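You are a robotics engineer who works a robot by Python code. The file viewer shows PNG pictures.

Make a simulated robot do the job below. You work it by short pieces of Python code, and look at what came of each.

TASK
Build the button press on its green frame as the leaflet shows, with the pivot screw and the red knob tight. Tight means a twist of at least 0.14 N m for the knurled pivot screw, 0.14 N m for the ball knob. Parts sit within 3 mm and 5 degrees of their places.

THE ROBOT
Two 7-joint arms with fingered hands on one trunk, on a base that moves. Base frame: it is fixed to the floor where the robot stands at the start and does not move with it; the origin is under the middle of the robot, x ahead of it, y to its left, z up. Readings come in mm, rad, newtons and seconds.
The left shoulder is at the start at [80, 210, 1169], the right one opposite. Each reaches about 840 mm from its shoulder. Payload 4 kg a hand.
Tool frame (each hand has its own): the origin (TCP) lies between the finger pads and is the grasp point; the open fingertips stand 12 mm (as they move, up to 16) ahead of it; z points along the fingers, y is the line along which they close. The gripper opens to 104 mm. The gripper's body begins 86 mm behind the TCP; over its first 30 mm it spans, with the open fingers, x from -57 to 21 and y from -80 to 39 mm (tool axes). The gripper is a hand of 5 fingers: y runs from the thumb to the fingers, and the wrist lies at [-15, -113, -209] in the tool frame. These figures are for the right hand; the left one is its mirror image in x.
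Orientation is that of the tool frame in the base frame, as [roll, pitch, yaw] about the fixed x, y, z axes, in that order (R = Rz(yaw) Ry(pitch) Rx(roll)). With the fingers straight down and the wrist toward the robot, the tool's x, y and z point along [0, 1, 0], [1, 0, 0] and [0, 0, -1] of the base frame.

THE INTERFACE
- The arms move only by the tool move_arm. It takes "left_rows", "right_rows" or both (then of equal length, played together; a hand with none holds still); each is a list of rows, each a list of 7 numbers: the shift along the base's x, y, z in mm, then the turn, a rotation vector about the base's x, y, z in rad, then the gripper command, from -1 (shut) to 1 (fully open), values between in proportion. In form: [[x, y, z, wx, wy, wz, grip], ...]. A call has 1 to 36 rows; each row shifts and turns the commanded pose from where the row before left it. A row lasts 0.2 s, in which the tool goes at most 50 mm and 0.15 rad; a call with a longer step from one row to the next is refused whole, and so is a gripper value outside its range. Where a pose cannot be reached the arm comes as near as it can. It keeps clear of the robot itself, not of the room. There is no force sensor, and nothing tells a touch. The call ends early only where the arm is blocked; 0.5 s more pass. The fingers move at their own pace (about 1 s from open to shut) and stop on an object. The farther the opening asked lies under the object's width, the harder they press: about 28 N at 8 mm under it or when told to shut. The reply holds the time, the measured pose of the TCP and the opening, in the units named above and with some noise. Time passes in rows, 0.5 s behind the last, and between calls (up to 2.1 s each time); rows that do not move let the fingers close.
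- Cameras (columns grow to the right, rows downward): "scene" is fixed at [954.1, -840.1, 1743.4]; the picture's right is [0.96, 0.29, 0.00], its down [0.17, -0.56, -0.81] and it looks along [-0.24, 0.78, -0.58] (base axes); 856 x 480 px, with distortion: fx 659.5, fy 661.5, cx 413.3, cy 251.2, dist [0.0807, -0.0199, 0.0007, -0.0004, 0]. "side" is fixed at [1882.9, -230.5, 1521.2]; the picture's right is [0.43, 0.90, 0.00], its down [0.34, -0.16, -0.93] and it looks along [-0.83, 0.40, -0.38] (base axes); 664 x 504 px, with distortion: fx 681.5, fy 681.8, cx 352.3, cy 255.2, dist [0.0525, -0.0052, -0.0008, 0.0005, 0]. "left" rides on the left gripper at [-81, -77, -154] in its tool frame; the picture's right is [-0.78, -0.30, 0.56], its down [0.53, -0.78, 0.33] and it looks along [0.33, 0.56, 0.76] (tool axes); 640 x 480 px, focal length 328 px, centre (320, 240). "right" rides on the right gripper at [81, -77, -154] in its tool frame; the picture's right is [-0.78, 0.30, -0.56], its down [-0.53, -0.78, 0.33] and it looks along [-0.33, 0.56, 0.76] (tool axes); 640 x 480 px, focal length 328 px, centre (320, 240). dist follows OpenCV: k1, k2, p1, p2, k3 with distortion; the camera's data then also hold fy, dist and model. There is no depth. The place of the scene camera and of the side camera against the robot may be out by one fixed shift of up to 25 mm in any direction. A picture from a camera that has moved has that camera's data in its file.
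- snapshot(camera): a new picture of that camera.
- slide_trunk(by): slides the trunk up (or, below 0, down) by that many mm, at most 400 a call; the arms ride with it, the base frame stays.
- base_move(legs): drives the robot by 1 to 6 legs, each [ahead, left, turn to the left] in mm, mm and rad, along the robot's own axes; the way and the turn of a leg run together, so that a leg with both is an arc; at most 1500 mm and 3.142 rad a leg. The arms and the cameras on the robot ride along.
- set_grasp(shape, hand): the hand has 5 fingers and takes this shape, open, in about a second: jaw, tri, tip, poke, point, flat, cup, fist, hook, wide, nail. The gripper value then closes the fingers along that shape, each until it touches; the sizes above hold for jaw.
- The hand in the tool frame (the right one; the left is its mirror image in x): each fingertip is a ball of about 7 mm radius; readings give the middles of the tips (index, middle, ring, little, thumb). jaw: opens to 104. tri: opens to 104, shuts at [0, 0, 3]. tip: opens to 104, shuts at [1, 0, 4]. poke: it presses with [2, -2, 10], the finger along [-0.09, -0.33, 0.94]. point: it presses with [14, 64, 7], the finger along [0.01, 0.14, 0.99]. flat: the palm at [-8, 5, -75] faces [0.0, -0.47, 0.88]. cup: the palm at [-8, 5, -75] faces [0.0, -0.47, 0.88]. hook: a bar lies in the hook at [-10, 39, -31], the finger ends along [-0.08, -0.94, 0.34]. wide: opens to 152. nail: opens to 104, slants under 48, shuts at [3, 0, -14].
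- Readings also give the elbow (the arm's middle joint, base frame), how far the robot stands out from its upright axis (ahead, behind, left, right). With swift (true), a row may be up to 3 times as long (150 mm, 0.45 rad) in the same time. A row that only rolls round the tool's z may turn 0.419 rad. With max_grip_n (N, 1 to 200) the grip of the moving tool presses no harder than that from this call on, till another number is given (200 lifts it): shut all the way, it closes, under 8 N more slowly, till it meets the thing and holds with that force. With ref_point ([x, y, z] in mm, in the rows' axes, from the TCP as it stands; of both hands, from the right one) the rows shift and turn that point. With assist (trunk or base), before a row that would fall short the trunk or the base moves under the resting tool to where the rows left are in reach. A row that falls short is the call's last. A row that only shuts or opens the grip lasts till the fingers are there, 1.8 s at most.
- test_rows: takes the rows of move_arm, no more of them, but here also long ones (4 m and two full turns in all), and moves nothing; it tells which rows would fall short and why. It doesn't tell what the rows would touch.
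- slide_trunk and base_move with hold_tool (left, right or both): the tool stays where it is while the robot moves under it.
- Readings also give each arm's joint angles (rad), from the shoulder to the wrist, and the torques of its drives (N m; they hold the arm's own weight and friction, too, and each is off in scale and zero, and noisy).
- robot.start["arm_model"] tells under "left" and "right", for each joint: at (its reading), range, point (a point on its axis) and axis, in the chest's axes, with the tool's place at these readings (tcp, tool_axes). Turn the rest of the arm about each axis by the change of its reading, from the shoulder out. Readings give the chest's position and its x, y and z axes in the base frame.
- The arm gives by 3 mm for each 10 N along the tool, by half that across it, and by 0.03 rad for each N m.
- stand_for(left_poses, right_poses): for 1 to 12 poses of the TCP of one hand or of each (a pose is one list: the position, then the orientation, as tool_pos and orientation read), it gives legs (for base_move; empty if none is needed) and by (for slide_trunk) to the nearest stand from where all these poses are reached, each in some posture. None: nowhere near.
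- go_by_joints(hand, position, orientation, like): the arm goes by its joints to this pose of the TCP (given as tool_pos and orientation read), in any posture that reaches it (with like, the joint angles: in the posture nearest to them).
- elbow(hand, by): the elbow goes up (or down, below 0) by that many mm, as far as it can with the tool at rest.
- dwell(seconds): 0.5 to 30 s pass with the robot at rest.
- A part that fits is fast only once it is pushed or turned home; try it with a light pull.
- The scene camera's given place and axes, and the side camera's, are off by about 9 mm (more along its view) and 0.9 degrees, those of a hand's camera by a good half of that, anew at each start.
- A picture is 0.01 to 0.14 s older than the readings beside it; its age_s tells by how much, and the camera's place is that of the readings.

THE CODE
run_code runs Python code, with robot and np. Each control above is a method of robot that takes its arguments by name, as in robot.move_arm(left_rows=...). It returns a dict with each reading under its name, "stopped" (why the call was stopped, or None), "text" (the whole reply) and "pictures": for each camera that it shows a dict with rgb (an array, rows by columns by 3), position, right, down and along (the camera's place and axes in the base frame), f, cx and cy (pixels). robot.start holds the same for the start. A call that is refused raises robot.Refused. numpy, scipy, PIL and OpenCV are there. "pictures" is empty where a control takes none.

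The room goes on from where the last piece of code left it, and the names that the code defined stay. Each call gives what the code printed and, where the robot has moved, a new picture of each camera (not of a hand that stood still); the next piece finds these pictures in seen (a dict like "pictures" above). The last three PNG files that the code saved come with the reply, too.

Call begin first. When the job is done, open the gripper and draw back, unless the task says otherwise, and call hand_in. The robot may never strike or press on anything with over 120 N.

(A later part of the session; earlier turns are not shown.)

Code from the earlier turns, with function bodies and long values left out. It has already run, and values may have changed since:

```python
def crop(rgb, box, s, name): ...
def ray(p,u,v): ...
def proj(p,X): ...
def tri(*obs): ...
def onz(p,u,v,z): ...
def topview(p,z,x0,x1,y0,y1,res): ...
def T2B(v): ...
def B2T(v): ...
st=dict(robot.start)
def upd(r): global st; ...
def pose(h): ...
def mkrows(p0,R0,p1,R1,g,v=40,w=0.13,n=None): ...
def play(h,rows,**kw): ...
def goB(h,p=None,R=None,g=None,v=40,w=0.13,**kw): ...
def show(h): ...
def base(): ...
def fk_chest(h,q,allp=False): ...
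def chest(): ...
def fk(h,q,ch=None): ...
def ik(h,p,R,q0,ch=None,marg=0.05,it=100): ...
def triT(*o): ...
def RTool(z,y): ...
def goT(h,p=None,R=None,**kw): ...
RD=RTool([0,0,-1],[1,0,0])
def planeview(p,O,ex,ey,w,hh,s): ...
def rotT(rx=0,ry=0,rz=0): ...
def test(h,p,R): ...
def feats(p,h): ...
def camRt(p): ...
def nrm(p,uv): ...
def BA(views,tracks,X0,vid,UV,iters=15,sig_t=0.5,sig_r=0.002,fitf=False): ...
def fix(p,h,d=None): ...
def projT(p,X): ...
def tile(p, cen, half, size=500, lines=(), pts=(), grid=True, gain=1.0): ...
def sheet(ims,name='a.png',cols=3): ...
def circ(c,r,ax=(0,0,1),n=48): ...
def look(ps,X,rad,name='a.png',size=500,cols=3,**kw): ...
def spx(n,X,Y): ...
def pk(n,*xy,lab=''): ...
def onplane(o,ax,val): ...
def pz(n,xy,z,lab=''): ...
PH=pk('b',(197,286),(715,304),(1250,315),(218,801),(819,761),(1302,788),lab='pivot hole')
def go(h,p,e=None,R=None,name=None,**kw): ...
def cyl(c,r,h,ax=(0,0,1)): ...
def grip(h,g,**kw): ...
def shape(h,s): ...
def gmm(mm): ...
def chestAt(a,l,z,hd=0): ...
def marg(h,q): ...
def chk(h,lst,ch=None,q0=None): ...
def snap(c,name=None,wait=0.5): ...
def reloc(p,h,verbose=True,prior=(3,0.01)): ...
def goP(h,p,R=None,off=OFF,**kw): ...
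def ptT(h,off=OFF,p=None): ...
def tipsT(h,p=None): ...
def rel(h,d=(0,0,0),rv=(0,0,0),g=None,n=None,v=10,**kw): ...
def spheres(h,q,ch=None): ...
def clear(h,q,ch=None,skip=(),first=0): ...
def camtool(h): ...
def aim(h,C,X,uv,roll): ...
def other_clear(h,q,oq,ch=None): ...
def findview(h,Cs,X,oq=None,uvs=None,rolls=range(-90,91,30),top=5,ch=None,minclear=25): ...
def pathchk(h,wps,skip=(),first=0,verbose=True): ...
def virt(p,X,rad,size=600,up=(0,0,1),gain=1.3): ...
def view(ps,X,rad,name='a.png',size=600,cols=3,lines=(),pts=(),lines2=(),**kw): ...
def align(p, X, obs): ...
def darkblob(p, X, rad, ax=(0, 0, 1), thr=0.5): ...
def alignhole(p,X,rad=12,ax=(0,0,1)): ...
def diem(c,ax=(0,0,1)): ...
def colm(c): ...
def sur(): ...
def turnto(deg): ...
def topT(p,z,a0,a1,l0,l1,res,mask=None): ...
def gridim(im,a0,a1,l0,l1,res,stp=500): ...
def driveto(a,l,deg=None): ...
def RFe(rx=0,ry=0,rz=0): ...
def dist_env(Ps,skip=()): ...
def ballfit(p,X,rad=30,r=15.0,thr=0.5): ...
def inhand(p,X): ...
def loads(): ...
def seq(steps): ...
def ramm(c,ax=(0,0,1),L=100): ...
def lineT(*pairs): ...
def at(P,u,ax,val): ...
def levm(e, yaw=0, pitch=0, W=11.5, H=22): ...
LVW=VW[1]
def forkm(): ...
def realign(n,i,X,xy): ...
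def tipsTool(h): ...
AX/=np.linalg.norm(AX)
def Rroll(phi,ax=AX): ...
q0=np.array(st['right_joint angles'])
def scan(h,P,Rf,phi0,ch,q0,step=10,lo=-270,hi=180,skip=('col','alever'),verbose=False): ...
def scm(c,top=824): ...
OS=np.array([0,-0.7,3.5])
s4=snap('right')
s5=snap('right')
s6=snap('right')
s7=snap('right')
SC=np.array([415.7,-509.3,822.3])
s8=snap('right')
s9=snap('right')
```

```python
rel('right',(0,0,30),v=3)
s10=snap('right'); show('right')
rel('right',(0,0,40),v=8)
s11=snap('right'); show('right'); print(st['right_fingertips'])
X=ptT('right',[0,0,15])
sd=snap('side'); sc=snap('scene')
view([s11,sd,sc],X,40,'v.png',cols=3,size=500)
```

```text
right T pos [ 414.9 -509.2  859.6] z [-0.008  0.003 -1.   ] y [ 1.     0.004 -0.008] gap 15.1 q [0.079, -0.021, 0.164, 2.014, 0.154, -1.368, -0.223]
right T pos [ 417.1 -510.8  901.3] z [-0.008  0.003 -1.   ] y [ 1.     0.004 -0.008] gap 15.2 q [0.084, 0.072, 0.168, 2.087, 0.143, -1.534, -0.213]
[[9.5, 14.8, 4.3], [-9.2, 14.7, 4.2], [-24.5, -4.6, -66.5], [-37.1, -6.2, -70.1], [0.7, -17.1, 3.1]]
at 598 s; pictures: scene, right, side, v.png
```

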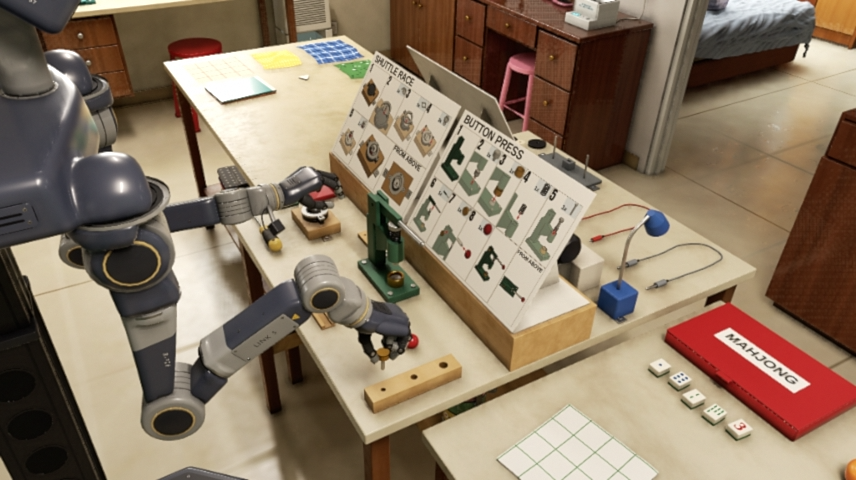

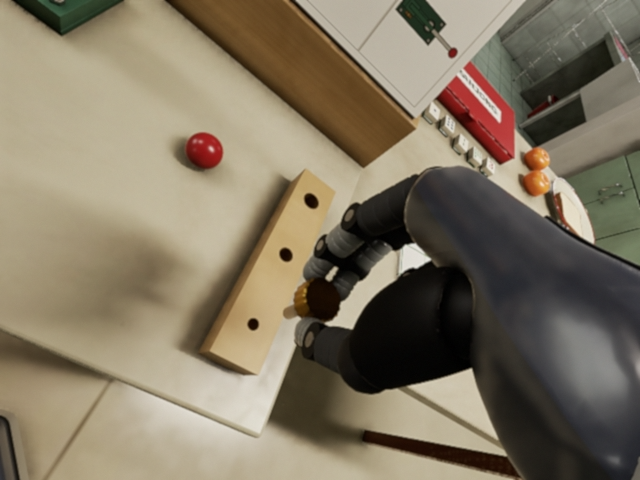

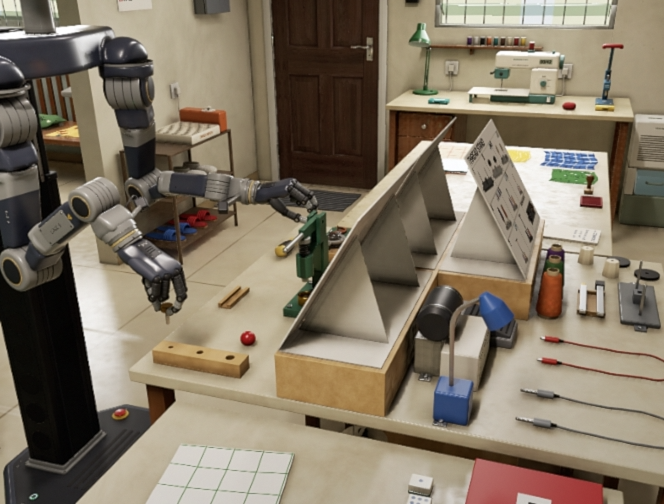

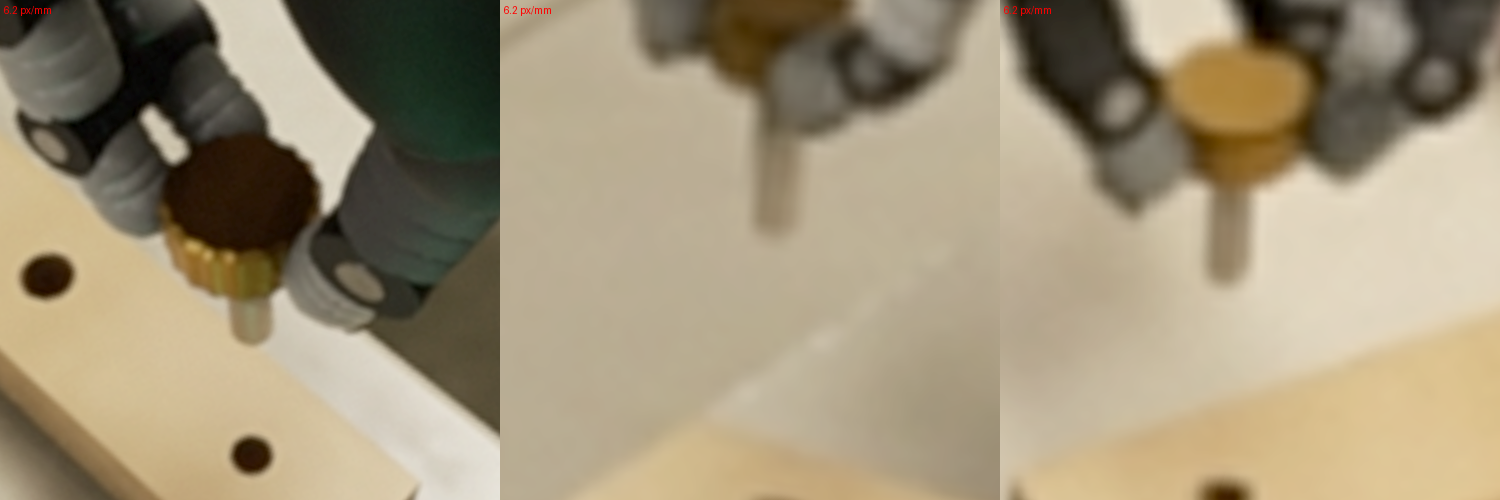

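```python
o=scan('right',np.array([560,-153,973.]),Rroll,-120,None,q0,step=10,lo=-240,hi=-100)
for k,v in o.items(): print(k,v[0].round(2),v[3])
qr=[o[k][0] for k in (-230,-200,-170,-140,-110)]
Cs=[np.array([a,l,z],float) for a in (555,572) for l in (0,40) for z in (973,1000,1040)]
res=findview('left',Cs,np.array([565,-153,973.]),oq=qr[1],rolls=range(-180,180,30),top=40)
for r in res[:40]:
    print([np.round(x,1) if not isinstance(x,(tuple,list)) else x for x in r[:5]], len(r))
```

```text
er 58
85 [ 555.    0. 1000.] (420, 110) 90 tcp [ 668. -153. 1023.] q [ 0.52  1.22 -1.28  0.64 -0.58  1.24  0.58] clear 45.7 col other 58
85 [ 555.   40. 1000.] (420, 110) 90 tcp [ 666. -113. 1028.] q [ 0.54  1.23 -1.24  0.53 -0.57  1.38  0.54] clear 49.8 col other 71
84 [ 555.    0. 1040.] (420, 110) 120 tcp [ 630. -174. 1065.] q [ 0.67  1.21 -1.24  1.07 -0.89  1.11  0.38] clear 62.9 col other 46
84 [ 555.   40. 1040.] (540, 120) 120 tcp [ 603. -128. 1118.] q [ 0.67  1.14 -0.98  0.88 -0.73  1.51  0.29] clear 112.4 col other 89
83 [ 572.    0. 1040.] (540, 120) 120 tcp [ 603. -177. 1104.] q [ 0.54  1.18 -1.01  0.81 -0.76  1.53  0.27] clear 99.9 col other 72
83 [ 572.    0. 1040.] (420, 110) 120 tcp [ 628. -181. 1065.] q [ 0.59  1.22 -1.17  0.95 -0.9   1.27  0.31] clear 63.8 col other 46
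83 [ 572.   40. 1040.] (420, 110) 90 tcp [ 669. -125. 1037.] q [ 0.47  1.38 -1.44  0.48 -0.52  1.41  0.56] clear 52.0 leaflet other 76
82 [ 572.    0. 1040.] (540, 120) 90 tcp [ 663. -165. 1071.] q [ 0.42  1.32 -1.23  0.48 -0.53  1.44  0.59] clear 69.9 leaflet other 87
82 [572.  40. 973.] (420, 110) 120 tcp [ 630. -116. 1068.] q [ 0.59  1.07 -0.96  0.66 -0.67  1.54  0.08] clear 68.0 col other 58
82 [ 572.    0. 1040.] (420, 110) 90 tcp [ 667. -165. 1024.] q [ 0.44  1.41 -1.53  0.57 -0.51  1.28  0.6 ] clear 44.0 col other 63
80 [ 555.   40. 1040.] (470, 200) 90 tcp [ 623. -137. 1063.] q [ 0.51  1.32 -1.27  0.55 -0.56  1.58  0.55] clear 59.0 col other 67
80 [ 555.    0. 1000.] (420, 110) 120 tcp [ 630. -163. 1067.] q [ 0.65  1.03 -1.03  1.   -0.87  1.22  0.26] clear 64.5 col other 40
80 [ 572.    0. 1000.] (420, 110) 120 tcp [ 628. -170. 1067.] q [ 0.57  1.09 -1.01  0.85 -0.82  1.37  0.19] clear 64.8 col other 41
80 [ 555.   40. 1000.] (540, 120) 120 tcp [ 602. -110. 1109.] q [ 0.65  1.06 -0.94  0.76 -0.6   1.6   0.17] clear 102.0 col other 83
79 [555.   0. 973.] (420, 110) 120 tcp [ 629. -149. 1068.] q [ 0.64  0.96 -0.96  0.91 -0.75  1.3   0.15] clear 58.0 col other 38
78 [ 572.    0. 1000.] (540, 120) 120 tcp [ 604. -157. 1104.] q [ 0.52  1.11 -0.96  0.68 -0.61  1.63  0.14] clear 87.5 col other 65
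78 [ 555.   40. 1000.] (540, 120) 90 tcp [ 661. -101. 1073.] q [ 0.49  1.19 -1.    0.39 -0.51  1.56  0.53] clear 71.7 leaflet other 89
78 [ 572.   40. 1040.] (540, 120) 120 tcp [ 605. -131. 1118.] q [ 0.59  1.2  -0.98  0.72 -0.7   1.64  0.23] clear 112.3 col other 90
77 [555.   0. 973.] (540, 120) 90 tcp [ 662. -129. 1066.] q [ 0.42  1.11 -0.9   0.37 -0.47  1.56  0.47] clear 62.2 col other 65
77 [ 572.    0. 1040.] (470, 200) 90 tcp [ 622. -184. 1049.] q [ 0.36  1.35 -1.31  0.45 -0.59  1.61  0.52] clear 47.9 col other 64
77 [572.   0. 973.] (420, 110) 120 tcp [ 629. -156. 1068.] q [ 0.56  1.04 -0.97  0.74 -0.69  1.45  0.1 ] clear 57.4 col other 40
75 [ 572.   40. 1040.] (540, 120) 90 tcp [ 665. -122. 1083.] q [ 0.43  1.33 -1.17  0.33 -0.5   1.59  0.55] clear 73.6 leaflet other 90
75 [555.   0. 973.] (420, 110) 90 tcp [ 667. -146. 1023.] q [ 0.47  1.13 -1.08  0.51 -0.59  1.36  0.51] clear 42.0 col other 57
75 [555.  40. 973.] (420, 110) 90 tcp [ 665. -108. 1023.] q [ 0.48  1.17 -1.09  0.39 -0.57  1.49  0.47] clear 46.2 leaflet other 71
74 [ 555.    0. 1000.] (470, 200) 90 tcp [ 625. -170. 1051.] q [ 0.44  1.2  -1.1   0.52 -0.6   1.57  0.49] clear 44.5 col other 58
74 [ 555.   40. 1000.] (470, 200) 90 tcp [ 622. -129. 1058.] q [ 0.46  1.23 -1.09  0.39 -0.57  1.71  0.46] clear 49.8 col other 64
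74 [ 555.    0. 1040.] (470, 200) 120 tcp [ 578. -188. 1066.] q [ 0.61  1.19 -1.14  1.   -0.89  1.45  0.3 ] clear 65.1 col other 34
[np.float64(90.2), array([ 555.,   40., 1040.]), (420, 110), np.int64(120), array([ 627.9, -132.3, 1079.3])] 10
[np.float64(90.2), array([ 555.,   40., 1040.]), (420, 110), np.int64(90), array([ 665.9, -115.7, 1037.1])] 10
[np.float64(90.1), array([ 555.,    0., 1040.]), (540, 120), np.int64(90), array([ 663.7, -154.3, 1070.8])] 10
[np.float64(89.2), array([ 572.,   40., 1040.]), (420, 110), np.int64(120), array([ 629.5, -138.1, 1079.2])] 10
[np.float64(89.1), array([ 555.,    0., 1040.]), (540, 120), np.int64(120), array([ 605.2, -172.8, 1104.5])] 10
[np.float64(87.0), array([ 555.,   40., 1000.]), (420, 110), np.int64(120), array([ 627.3, -121.4, 1072.6])] 10
[np.float64(86.5), array([ 555.,    0., 1040.]), (420, 110), np.int64(90), array([ 667.9, -153.5, 1024.5])] 10
[np.float64(86.4), array([ 555.,   40., 1040.]), (540, 120), np.int64(90), array([ 661.4, -112.8, 1083.3])] 10
[np.float64(86.2), array([555.,  40., 973.]), (420, 110), np.int64(120), array([ 626.7, -109.8, 1067.7])] 10
[np.float64(85.8), array([ 555.,    0., 1000.]), (540, 120), np.int64(120), array([ 603.9, -152.8, 1104. ])] 10
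[np.float64(85.2), array([ 555.,    0., 1000.]), (540, 120), np.int64(90), array([ 662.9, -142.5, 1067.8])] 10
[np.float64(85.2), array([ 555.,    0., 1040.]), (470, 200), np.int64(90), array([ 625.3, -177.6, 1048.9])] 10
[np.float64(85.1), array([ 572.,   40., 1000.]), (420, 110), np.int64(120), array([ 629.9, -127.1, 1072.6])] 10
[np.float64(85.0), array([ 555.,    0., 1000.]), (420, 110), np.int64(90), array([ 667.9, -152.6, 1022.7])] 10
[np.float64(84.8), array([ 555.,   40., 1000.]), (420, 110), np.int64(90), array([ 665.8, -113.2, 1028.4])] 10
[np.float64(84.3), array([ 555.,    0., 1040.]), (420, 110), np.int64(120), array([ 630.4, -173.8, 1065.4])] 10
[np.float64(83.9), array([ 555.,   40., 1040.]), (540, 120), np.int64(120), array([ 602.6, -127.9, 1118. ])] 10
[np.float64(83.1), array([ 572.,    0., 1040.]), (540, 120), np.int64(120), array([ 602.8, -177.4, 1104.4])] 10
[np.float64(83.1), array([ 572.,    0., 1040.]), (420, 110), np.int64(120), array([ 627.7, -181.1, 1065.3])] 10
[np.float64(82.6), array([ 572.,   40., 1040.]), (420, 110), np.int64(90), array([ 668.8, -124.9, 1037.1])] 10
[np.float64(82.4), array([ 572.,    0., 1040.]), (540, 120), np.int64(90), array([ 662.9, -165.4, 1070.7])] 10
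[np.float64(81.7), array([572.,  40., 973.]), (420, 110), np.int64(120), array([ 630.3, -115.5, 1067.7])] 10
[np.float64(81.6), array([ 572.,    0., 1040.]), (420, 110), np.int64(90), array([ 667.2, -165. , 1024.4])] 10
[np.float64(80.4), array([ 555.,   40., 1040.]), (470, 200), np.int64(90), array([ 622.8, -137.3, 1063.1])] 10
[np.float64(80.3), array([ 555.,    0., 1000.]), (420, 110), np.int64(120), array([ 629.7, -162.9, 1066.7])] 10
[np.float64(79.7), array([ 572.,    0., 1000.]), (420, 110), np.int64(120), array([ 628.2, -170.2, 1066.7])] 10
[np.float64(79.5), array([ 555.,   40., 1000.]), (540, 120), np.int64(120), array([ 601.6, -109.6, 1109.5])] 10
[np.float64(78.5), array([555.,   0., 973.]), (420, 110), np.int64(120), array([ 628.7, -148.8, 1067.7])] 10
[np.float64(78.1), array([ 572.,    0., 1000.]), (540, 120), np.int64(120), array([ 603.7, -157.3, 1104. ])] 10
[np.float64(78.1), array([ 555.,   40., 1000.]), (540, 120), np.int64(90), array([ 660.8, -101.5, 1073.1])] 10
[np.float64(77.8), array([ 572.,   40., 1040.]), (540, 120), np.int64(120), array([ 604.6, -131.5, 1118. ])] 10
[np.float64(77.1), array([555.,   0., 973.]), (540, 120), np.int64(90), array([ 662. , -128.5, 1065.7])] 10
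[np.float64(76.9), array([ 572.,    0., 1040.]), (470, 200), np.int64(90), array([ 622.2, -184.3, 1048.9])] 10
[np.float64(76.7), array([572.,   0., 973.]), (420, 110), np.int64(120), array([ 628.8, -156.1, 1067.7])] 10
[np.float64(75.5), array([ 572.,   40., 1040.]), (540, 120), np.int64(90), array([ 664.6, -121.6, 1083.3])] 10
[np.float64(74.9), array([555.,   0., 973.]), (420, 110), np.int64(90), array([ 667.5, -146.3, 1023.1])] 10
[np.float64(74.5), array([555.,  40., 973.]), (420, 110), np.int64(90), array([ 665.5, -107.8, 1023.1])] 10
[np.float64(74.4), array([ 555.,    0., 1000.]), (470, 200), np.int64(90), array([ 624.8, -170.4, 1051.5])] 10
[np.float64(74.0), array([ 555.,   40., 1000.]), (470, 200), np.int64(90), array([ 622.4, -129.4, 1057.6])] 10
[np.float64(73.9), array([ 555.,    0., 1040.]), (470, 200), np.int64(120), array([ 577.5, -188.1, 1065.8])] 10
at 598 s; pictures: none, as the robot has not moved
```

```python
LV7=[r for r in res if tuple(r[1])==(555,40,973) and r[3]==120][0]
print(LV7)
for k,v in o.items(): print(k, round(float(other_clear('left',LV7[6],v[0])),0),end='; ')
print()
wpl=[([520,-10,1000],LVW[5]),([560,-30,1075],rotT(0,0,0)@LV7[5]),(LV7[4],LV7[5])]
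pathchk('left',wpl)
```

```text
(np.float64(86.16097381225296), array([555.,  40., 973.]), (420, 110), 120, array([ 626.73231372, -109.78705957, 1067.70873034]), array([[ 0.01129778,  0.07651117,  0.99700471],
       [ 0.17261982, -0.98224819,  0.07342266],
       [ 0.98492373,  0.17127327, -0.02430456]]), array([ 0.67819978,  0.99961935, -0.95830073,  0.82575938, -0.72519893,  1.41546982,  0.12932748]), 67.5, 'col', np.float64(55.252650638361374))
-240 58.0; -230 55.0; -220 53.0; -210 53.0; -200 55.0; -190 58.0; -180 61.0; -170 64.0; -160 67.0; -150 69.0; -140 63.0; -130 57.0; -120 53.0; -110 51.0; -100 50.0; 
path [ 520  -10 1000] clear (66.0, 'col') other 248 ik 0.0 [ 1.76  0.46 -1.97  2.03 -0.57 -0.57  0.84]
path [ 560  -30 1075] clear (95.7, 'col') other 275 ik 0.001 [ 1.05  1.08 -1.31  1.01 -0.46  1.47  0.08]
path [ 627. -110. 1068.] clear (67.5, 'col') other 357 ik 0.0 [ 0.74  1.11 -1.27  0.83 -0.43  1.35  0.03]
at 598 s; pictures: none, as the robot has not moved
```

```python
for pT,R in wpl:
    goT('left',pT,R,v=20,w=0.1)
    show('left')
    if st['stopped']: break
p=snap('left')
view([p],[570,-153,972.8],45,'v.png',gain=1.3,size=700,lines=[circ(PH,4.4,ax=AX)])
```

```text
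left T pos [ 520.3   -6.2 1001.6] z [ 0.74   0.152 -0.656] y [ 0.666 -0.025  0.746] gap 14.8 q [1.656, 0.616, -1.97, 2.044, -0.639, -0.649, 1.059]
left T pos [ 561.1  -28.4 1073.6] z [ 0.738 -0.674 -0.026] y [-0.661 -0.73   0.173] gap 14.8 q [0.951, 1.562, -2.234, 1.025, -2.609, -1.484, 2.723]
left T pos [ 626.  -110.8 1068.5] z [ 0.737 -0.675 -0.019] y [-0.663 -0.729  0.174] gap 14.8 q [0.688, 1.496, -2.187, 0.852, -2.548, -1.374, 2.751]
at 607 s; pictures: scene, left, side, v.png
```

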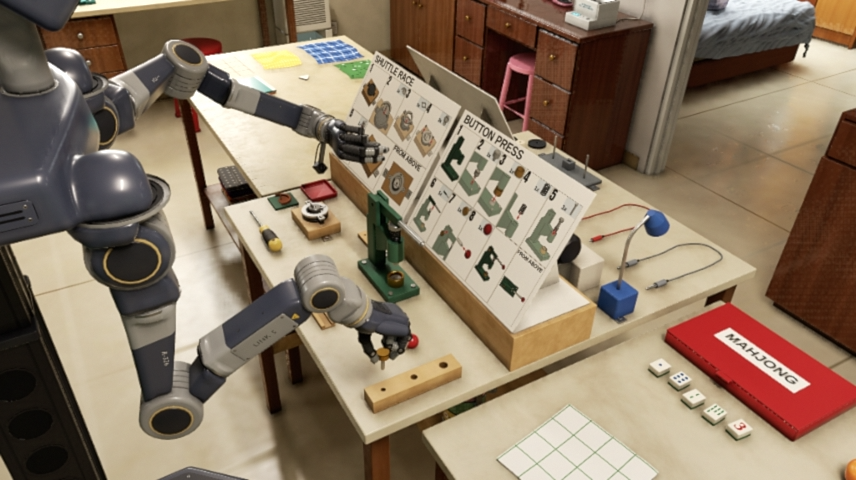

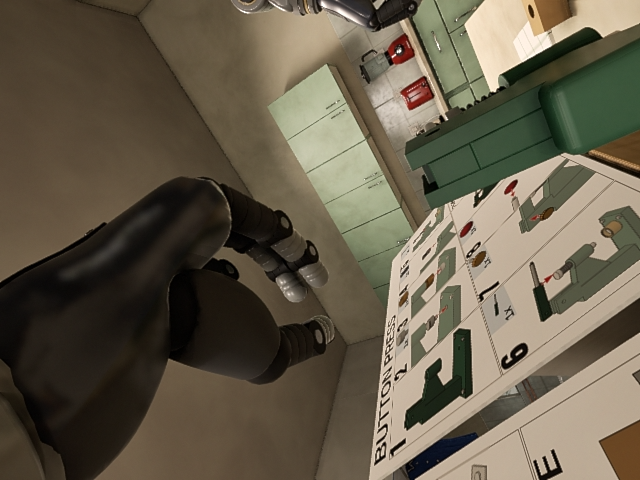

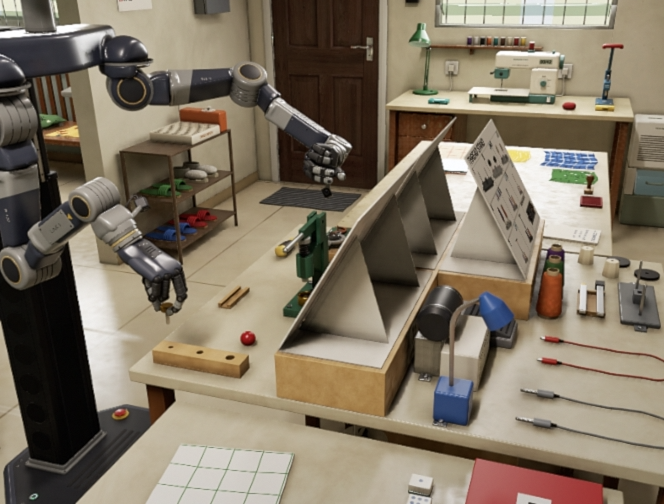

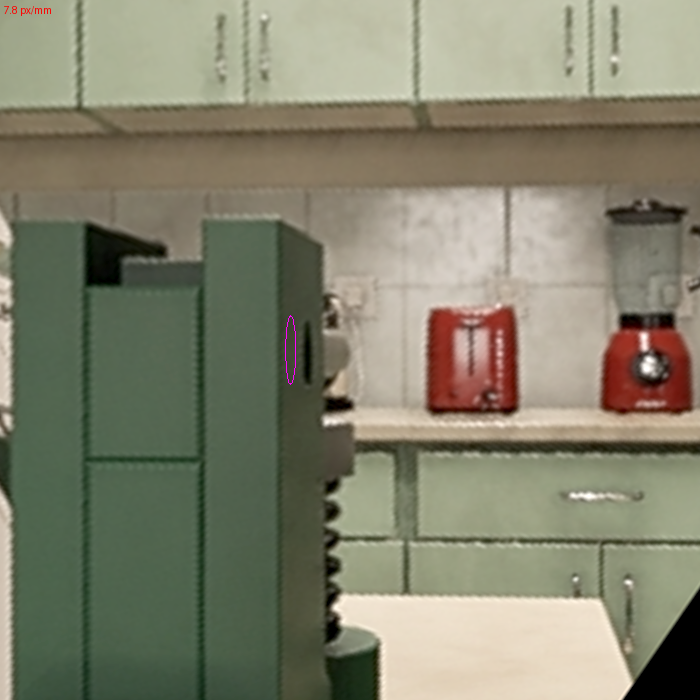

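```python
for k in (-230,-200,-170,-140,-110): print(k,o[k][0].round(2))
wpr=[([440,-420,980],rotT(0,0,60)@RD),([470,-300,990],rotT(0,-45,0)@rotT(0,0,115)@RD),([500,-200,980],Rroll(-140)),([510,-152.5,973],Rroll(-180))]
r=pathchk('right',wpr)
```

```text
-230 [-0.55  1.09 -1.37  0.79 -0.02 -1.77 -2.24]
-200 [-0.37  1.01 -1.25  1.1  -0.03 -1.63 -1.95]
-170 [-0.19  0.87 -1.17  1.35 -0.08 -1.37 -1.7 ]
-140 [-0.02  0.67 -1.11  1.5  -0.18 -1.   -1.44]
-110 [ 0.07  0.44 -0.99  1.52 -0.36 -0.52 -1.12]
path [ 440 -420  980] clear (66.4, 'block') other 273 ik 0.0 [ 0.24  0.53 -0.08  1.83  0.71 -1.98 -0.79]
path [ 470 -300  990] clear (99.9, 'alever') other 162 ik 0.0 [ 0.12  0.47 -0.43  1.93  0.59 -1.68 -1.63]
path [ 500 -200  980] clear (65.3, 'col') other 109 ik 0.0 [-0.07  0.27 -0.81  1.8  -0.32 -1.02 -1.78]
path [ 510. -152.  973.] clear (50.0, 'col') other 81 ik 0.0 [-0.4   0.68 -0.89  1.41 -0.36 -1.55 -1.93]
at 607 s; pictures: none, as the robot has not moved
```

```python
for pT,R in wpr:
    goT('right',pT,R,v=20,w=0.1)
    show('right')
    if st['stopped']: break
pl=snap('left'); pr=snap('right')
def scw(h='right',off=(0,-1.0,0),ztop=-1.0,L=28,p=None):
    # model of screw in T
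    P,R=pose(h)
    z=B2T(R[:,2]); c=B2T(P+R@np.array([off[0],off[1],ztop]))
    return [circ(c,12,ax=z),circ(c+12*z,12,ax=z),circ(c+(12+L)*z,4,ax=z),circ(c+12*z,4,ax=z)]
view([pl,pr],[545,-153,972.8],50,'v.png',gain=1.3,size=700,cols=2,lines=[circ(PH,4.4,ax=AX)]+scw())
```

```text
right T pos [ 438.9 -419.2  978.2] z [ 0.003  0.005 -1.   ] y [0.502 0.865 0.006] gap 15.2 q [0.168, 0.525, 0.016, 1.854, 0.675, -2.019, -0.812]
right T pos [ 469.9 -300.7  990.3] z [ 0.708 -0.008 -0.707] y [-0.29   0.908 -0.301] gap 15.0 q [0.047, 0.471, -0.346, 1.951, 0.564, -1.714, -1.641]
right T pos [ 499.4 -199.2  982.4] z [ 1.    -0.006  0.003] y [ 0.006  0.641 -0.767] gap 15.7 q [-0.143, 0.25, -0.716, 1.822, -0.321, -1.018, -1.824]
right T pos [ 509.9 -153.1  974. ] z [ 1.    -0.017 -0.006] y [-0.006  0.002 -1.   ] gap 15.4 q [-0.438, 0.651, -0.81, 1.429, -0.398, -1.553, -1.969]
at 618 s; pictures: scene, right, side, v.png
```

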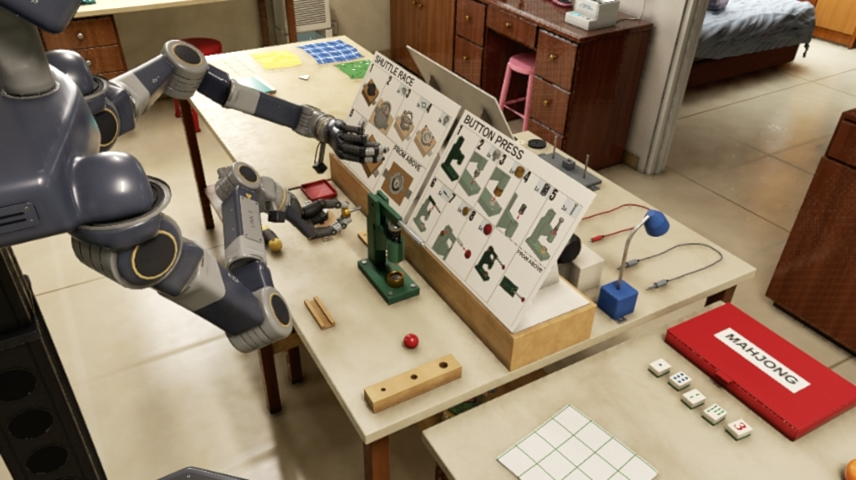

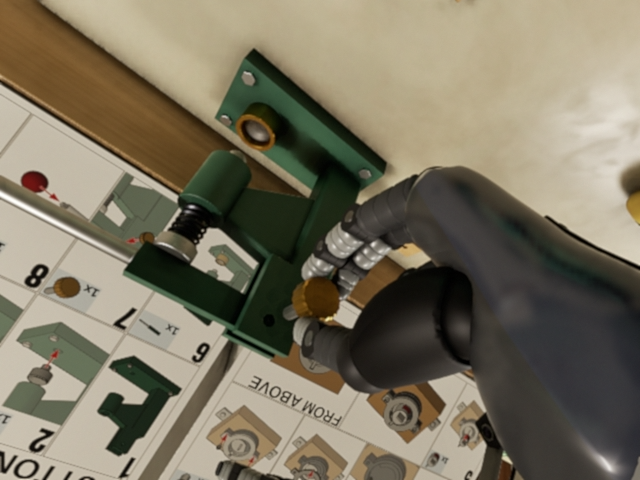

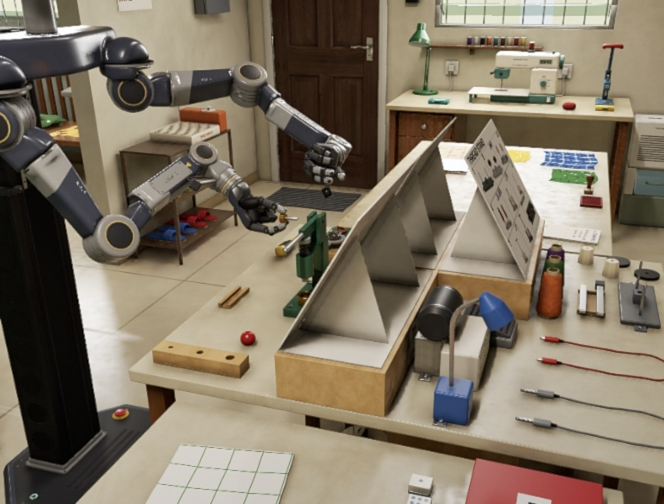

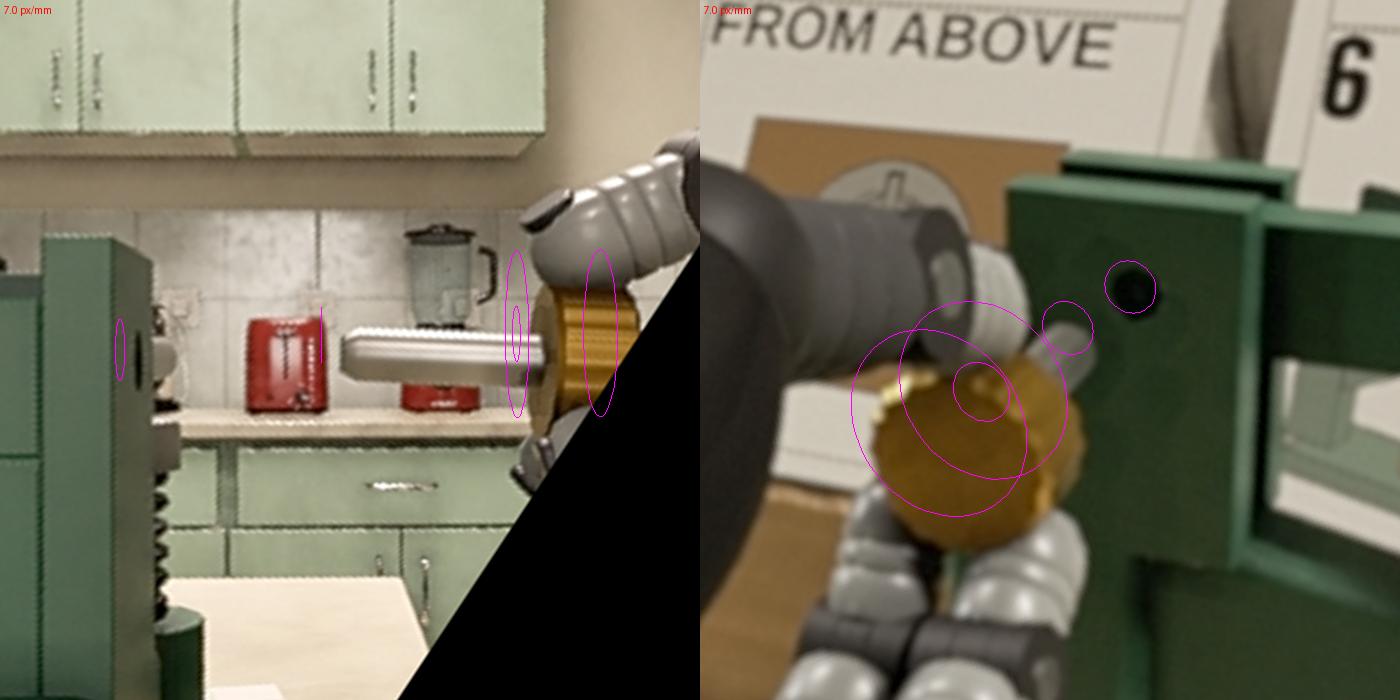

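```python
RS={}
for phi in (-180,-110,-150,-200,-230):
    goT('right',[526,-152.7,973],Rroll(phi),v=8,w=0.1)
    pl=snap('left'); pr=snap('right'); show('right')
    RS[phi]=(pl,pr,pose('right'),np.array(st['right_joint angles']))
view([RS[k][0] for k in (-110,-150,-180,-200,-230)],[552,-153,972.8],32,'v.png',gain=1.2,size=520,cols=3)
view([RS[k][1] for k in (-110,-150,-180,-200,-230)],[565,-153,972.8],22,'v2.png',gain=1.6,size=520,cols=3,lines=[circ(PH,4.4,ax=AX)])
```

```text
right T pos [ 526.  -152.1  970.9] z [ 1.    -0.009  0.001] y [ 0.001 -0.004 -1.   ] gap 15.1 q [-0.424, 0.67, -0.805, 1.388, -0.387, -1.508, -1.981]
right T pos [ 527.7 -152.1  974.2] z [ 1.    -0.014  0.003] y [ 0.015  0.94  -0.341] gap 15.5 q [-0.204, 0.239, -0.62, 1.63, -0.361, -0.518, -1.358]
right T pos [ 526.1 -155.7  971. ] z [ 1.    -0.019 -0.004] y [ 0.006  0.502 -0.865] gap 15.5 q [-0.3, 0.487, -0.738, 1.576, -0.354, -1.164, -1.731]
right T pos [ 525.4 -151.3  974.8] z [ 1.    -0.004 -0.004] y [-0.005 -0.342 -0.94 ] gap 14.0 q [-0.501, 0.782, -0.878, 1.223, -0.394, -1.688, -2.14]
right T pos [ 526.  -152.7  971.5] z [ 1.    -0.012 -0.001] y [-0.01  -0.767 -0.642] gap 14.0 q [-0.616, 0.888, -0.995, 0.932, -0.436, -1.85, -2.388]
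at 633 s; pictures: scene, right, side, v.png, v2.png
```

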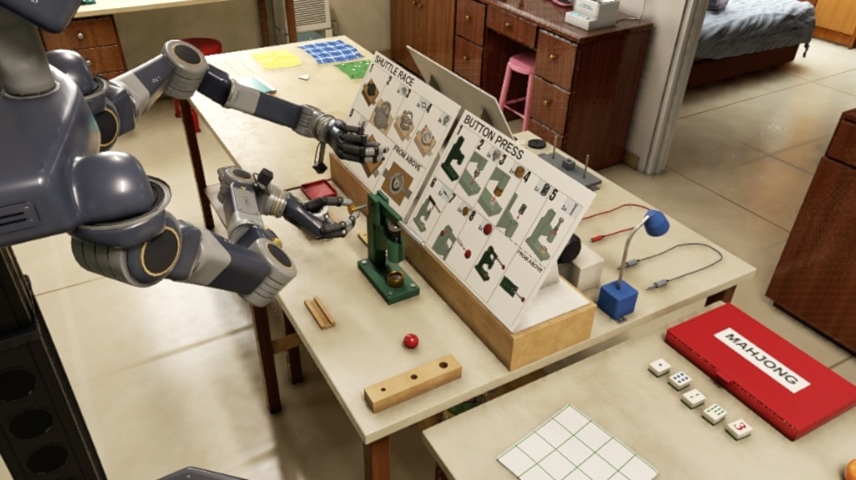

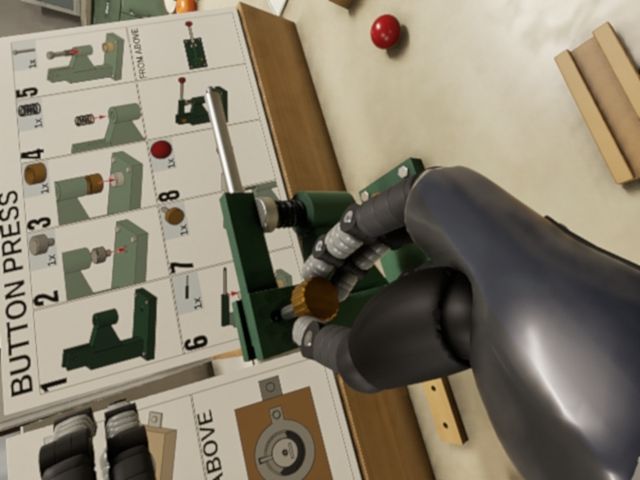

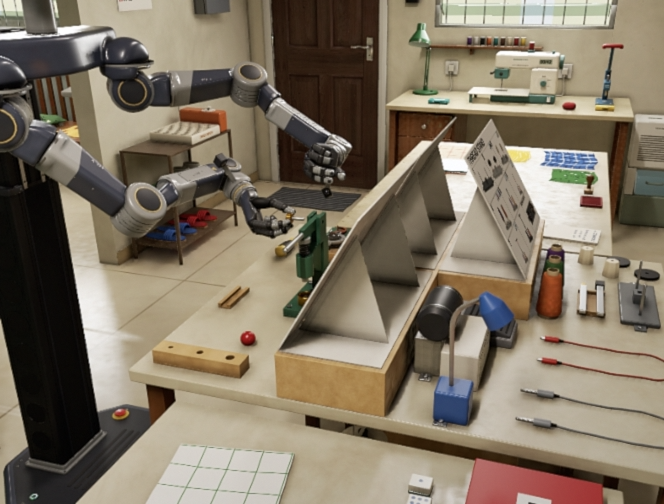

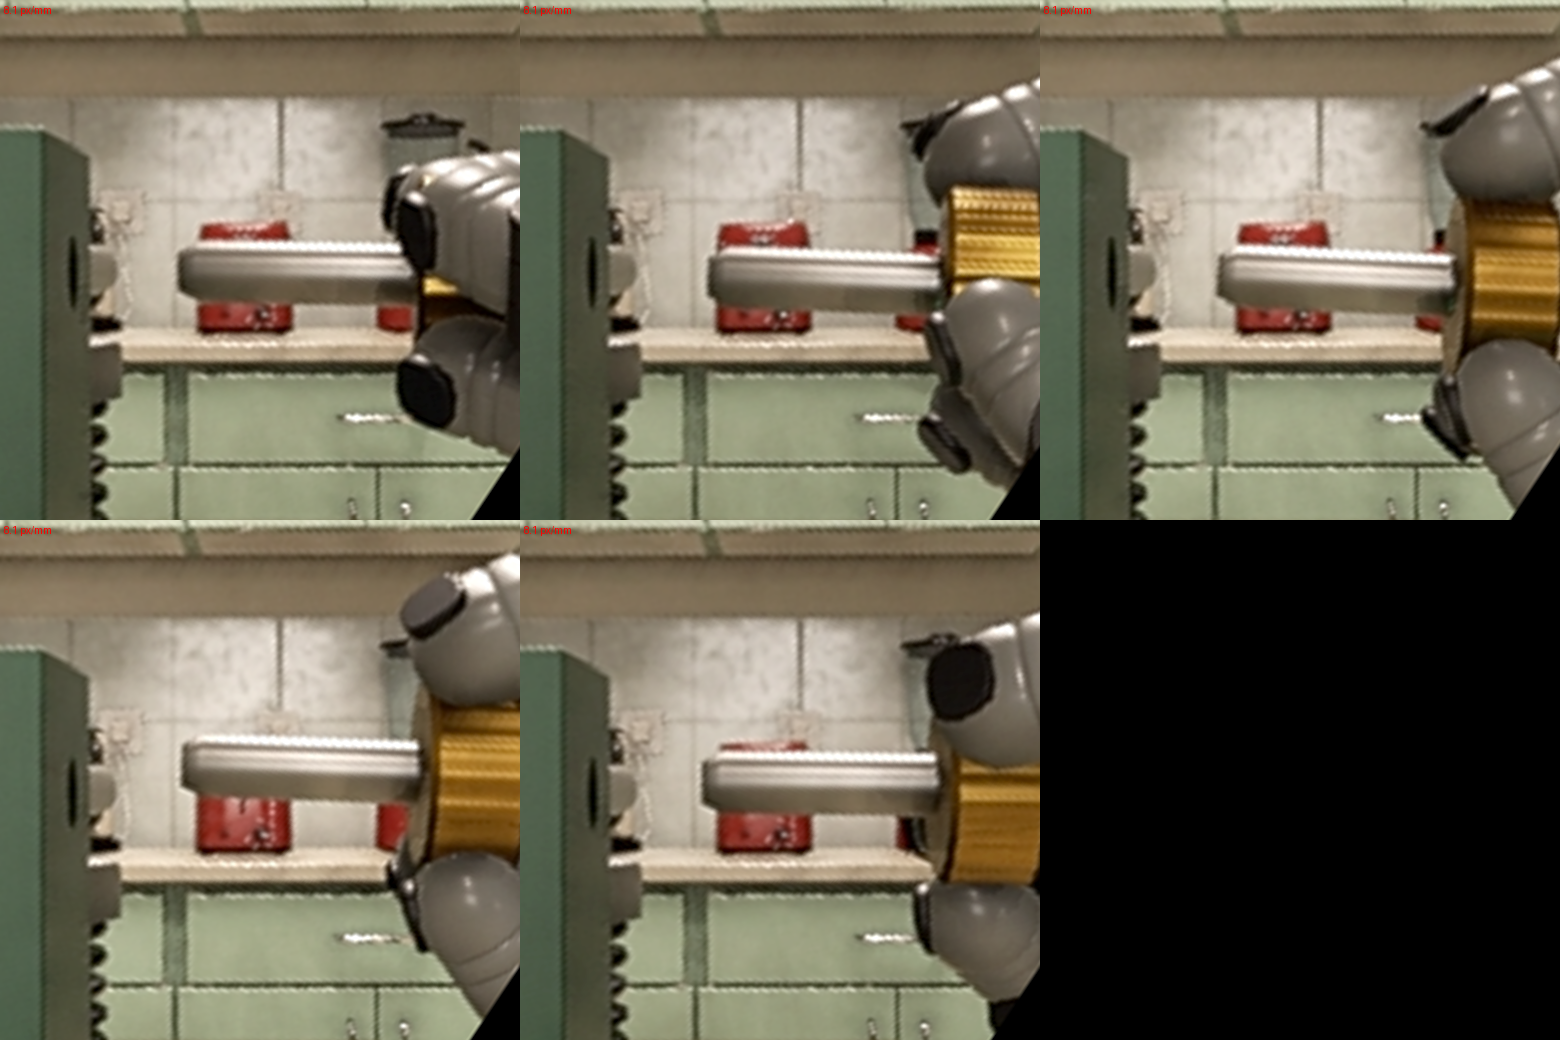

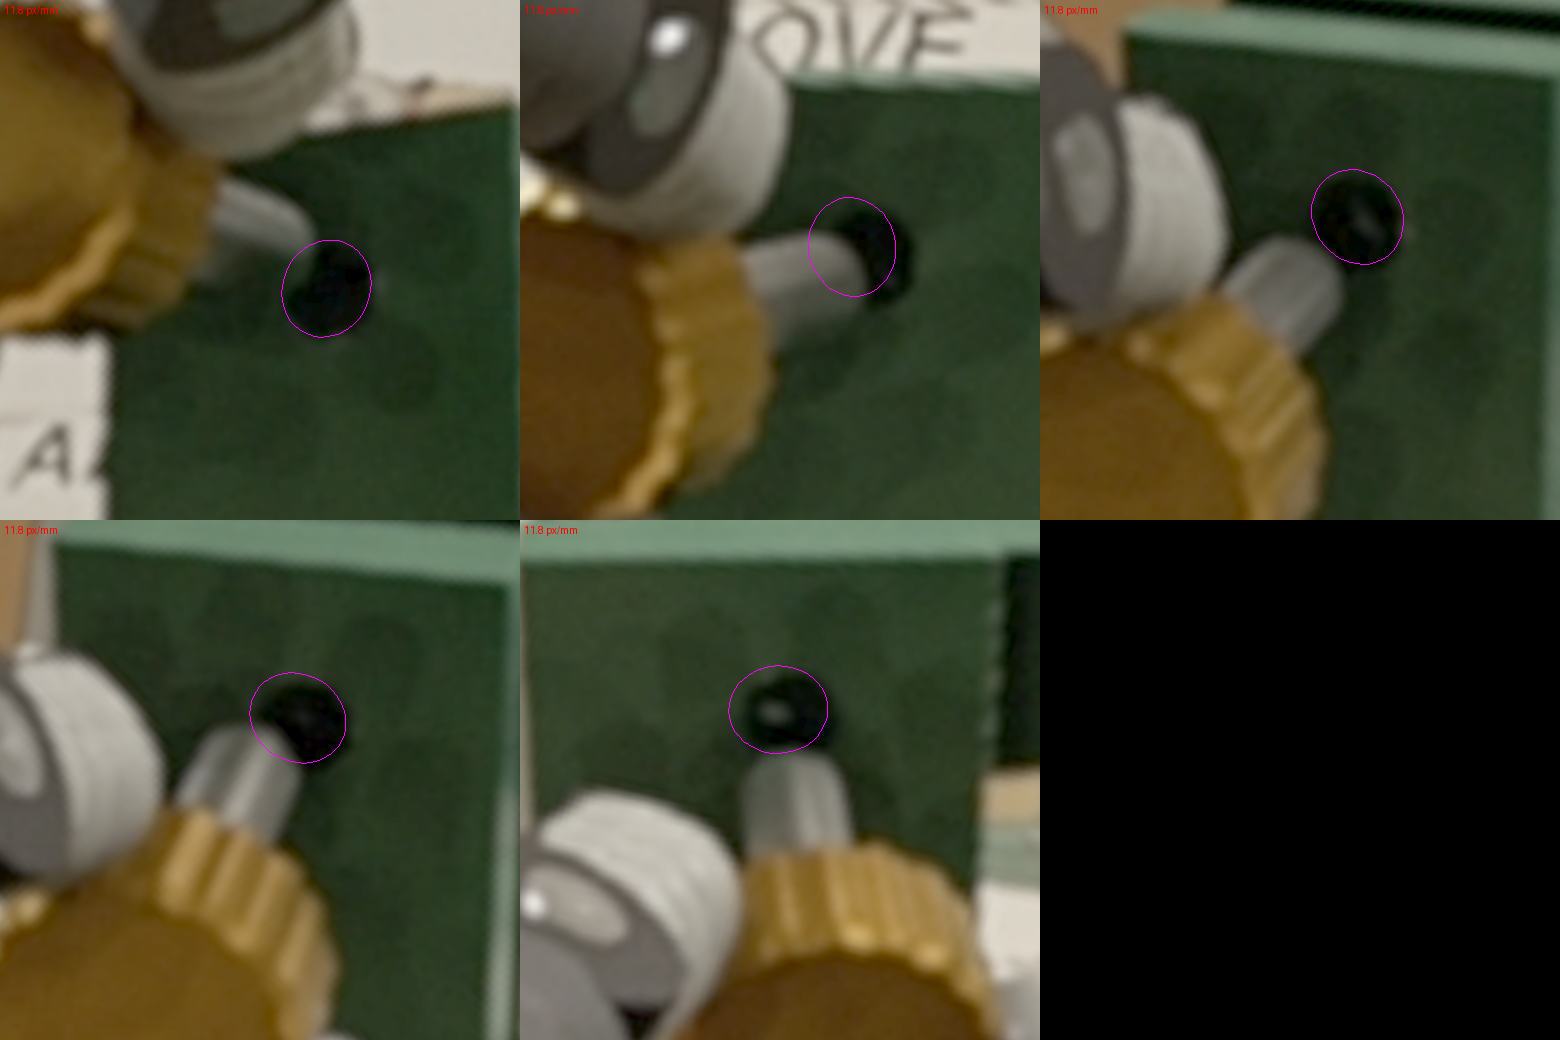

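```python
def refp(h,X):
    return [float(x) for x in T2B(np.array(X,float)-B2T(st[h+'_tool_pos']))]
def look7(name='v.png',rad=22):
    pl=snap('left'); pr=snap('right',wait=0)
    view([pl,pr],[568,-153,972.8],rad,name,gain=1.5,size=700,cols=2)
    return pl,pr
rel('right',(3,0,-1.0),rv=(0,np.radians(0.5),np.radians(-1.0)),n=3,ref_point=refp('right',[565,-153,973]))
rel('right',AX*4,v=2)
show('right')
pl,pr=look7()
```

```text
right T pos [ 533.3 -152.3  972. ] z [ 0.999 -0.033 -0.006] y [-0.029 -0.768 -0.64 ] gap 14.0 q [-0.635, 0.915, -0.977, 0.873, -0.424, -1.841, -2.375]
at 635 s; pictures: scene, right, side, v.png
```

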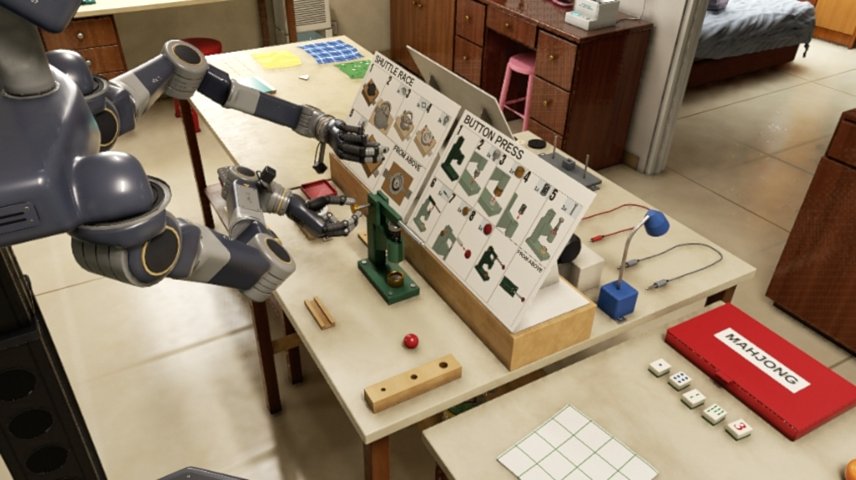

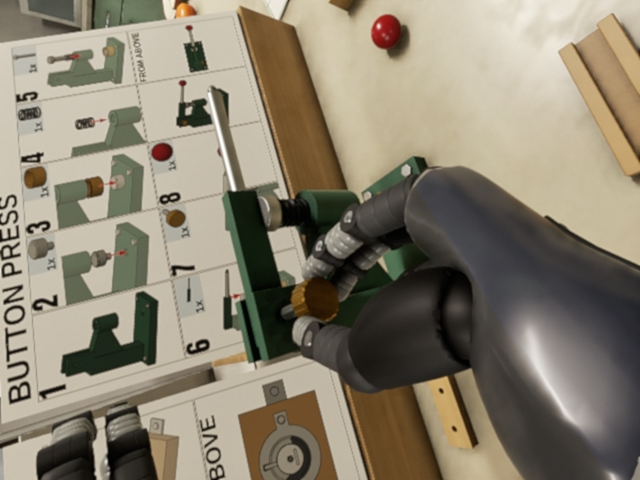

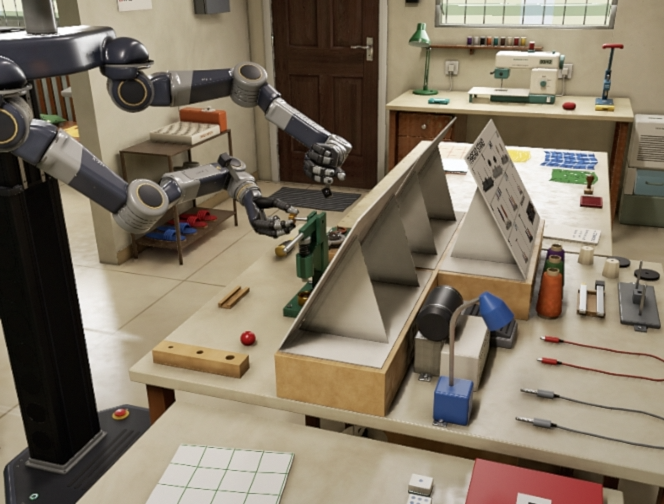

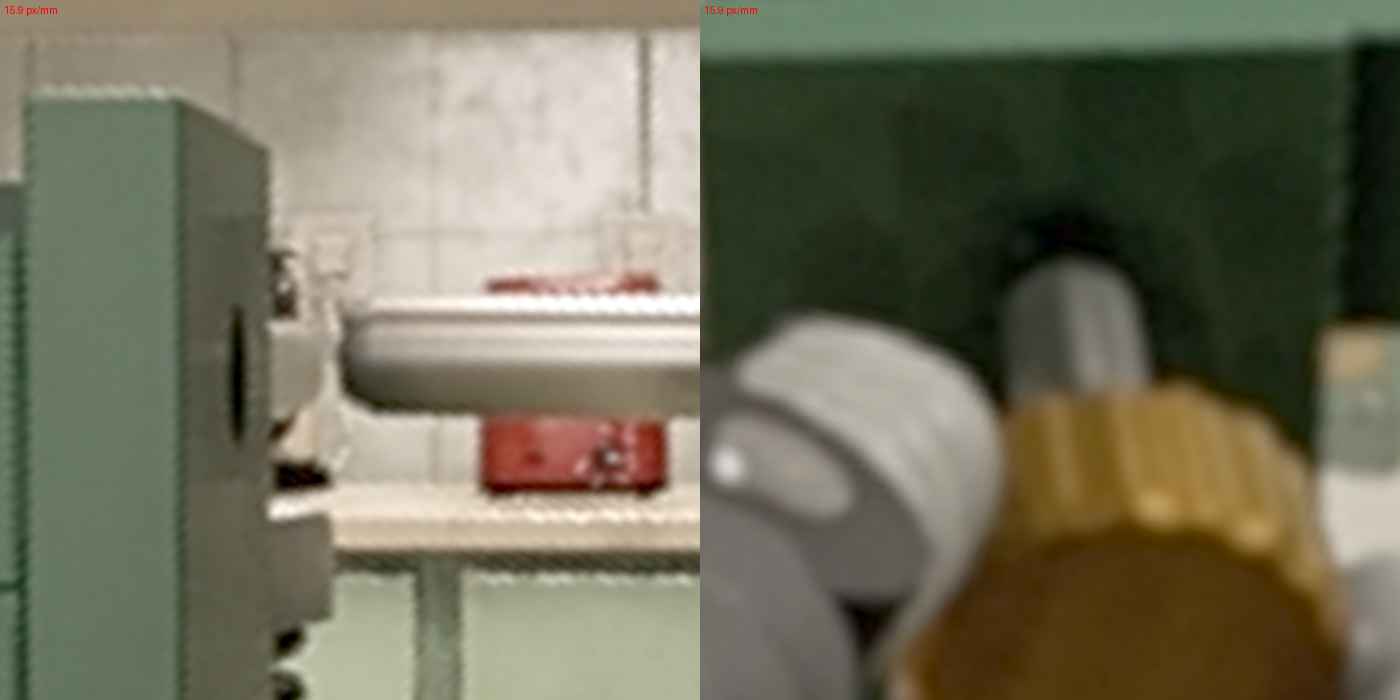

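```python
rel('right',AX*3.5+[0,0,-1.2],n=3)
show('right')
pl=snap('left'); pr=snap('right',wait=0)
view([pl],[570,-153,972.8],14,'v.png',gain=1.3,size=600)
view([pr],[575,-153,972.8],14,'v2.png',gain=3.0,size=600)
```

```text
right T pos [ 536.2 -152.1  970. ] z [ 0.999 -0.037 -0.003] y [-0.031 -0.768 -0.639] gap 14.0 q [-0.641, 0.918, -0.976, 0.852, -0.421, -1.827, -2.372]
at 637 s; pictures: scene, side, v.png, v2.png
```

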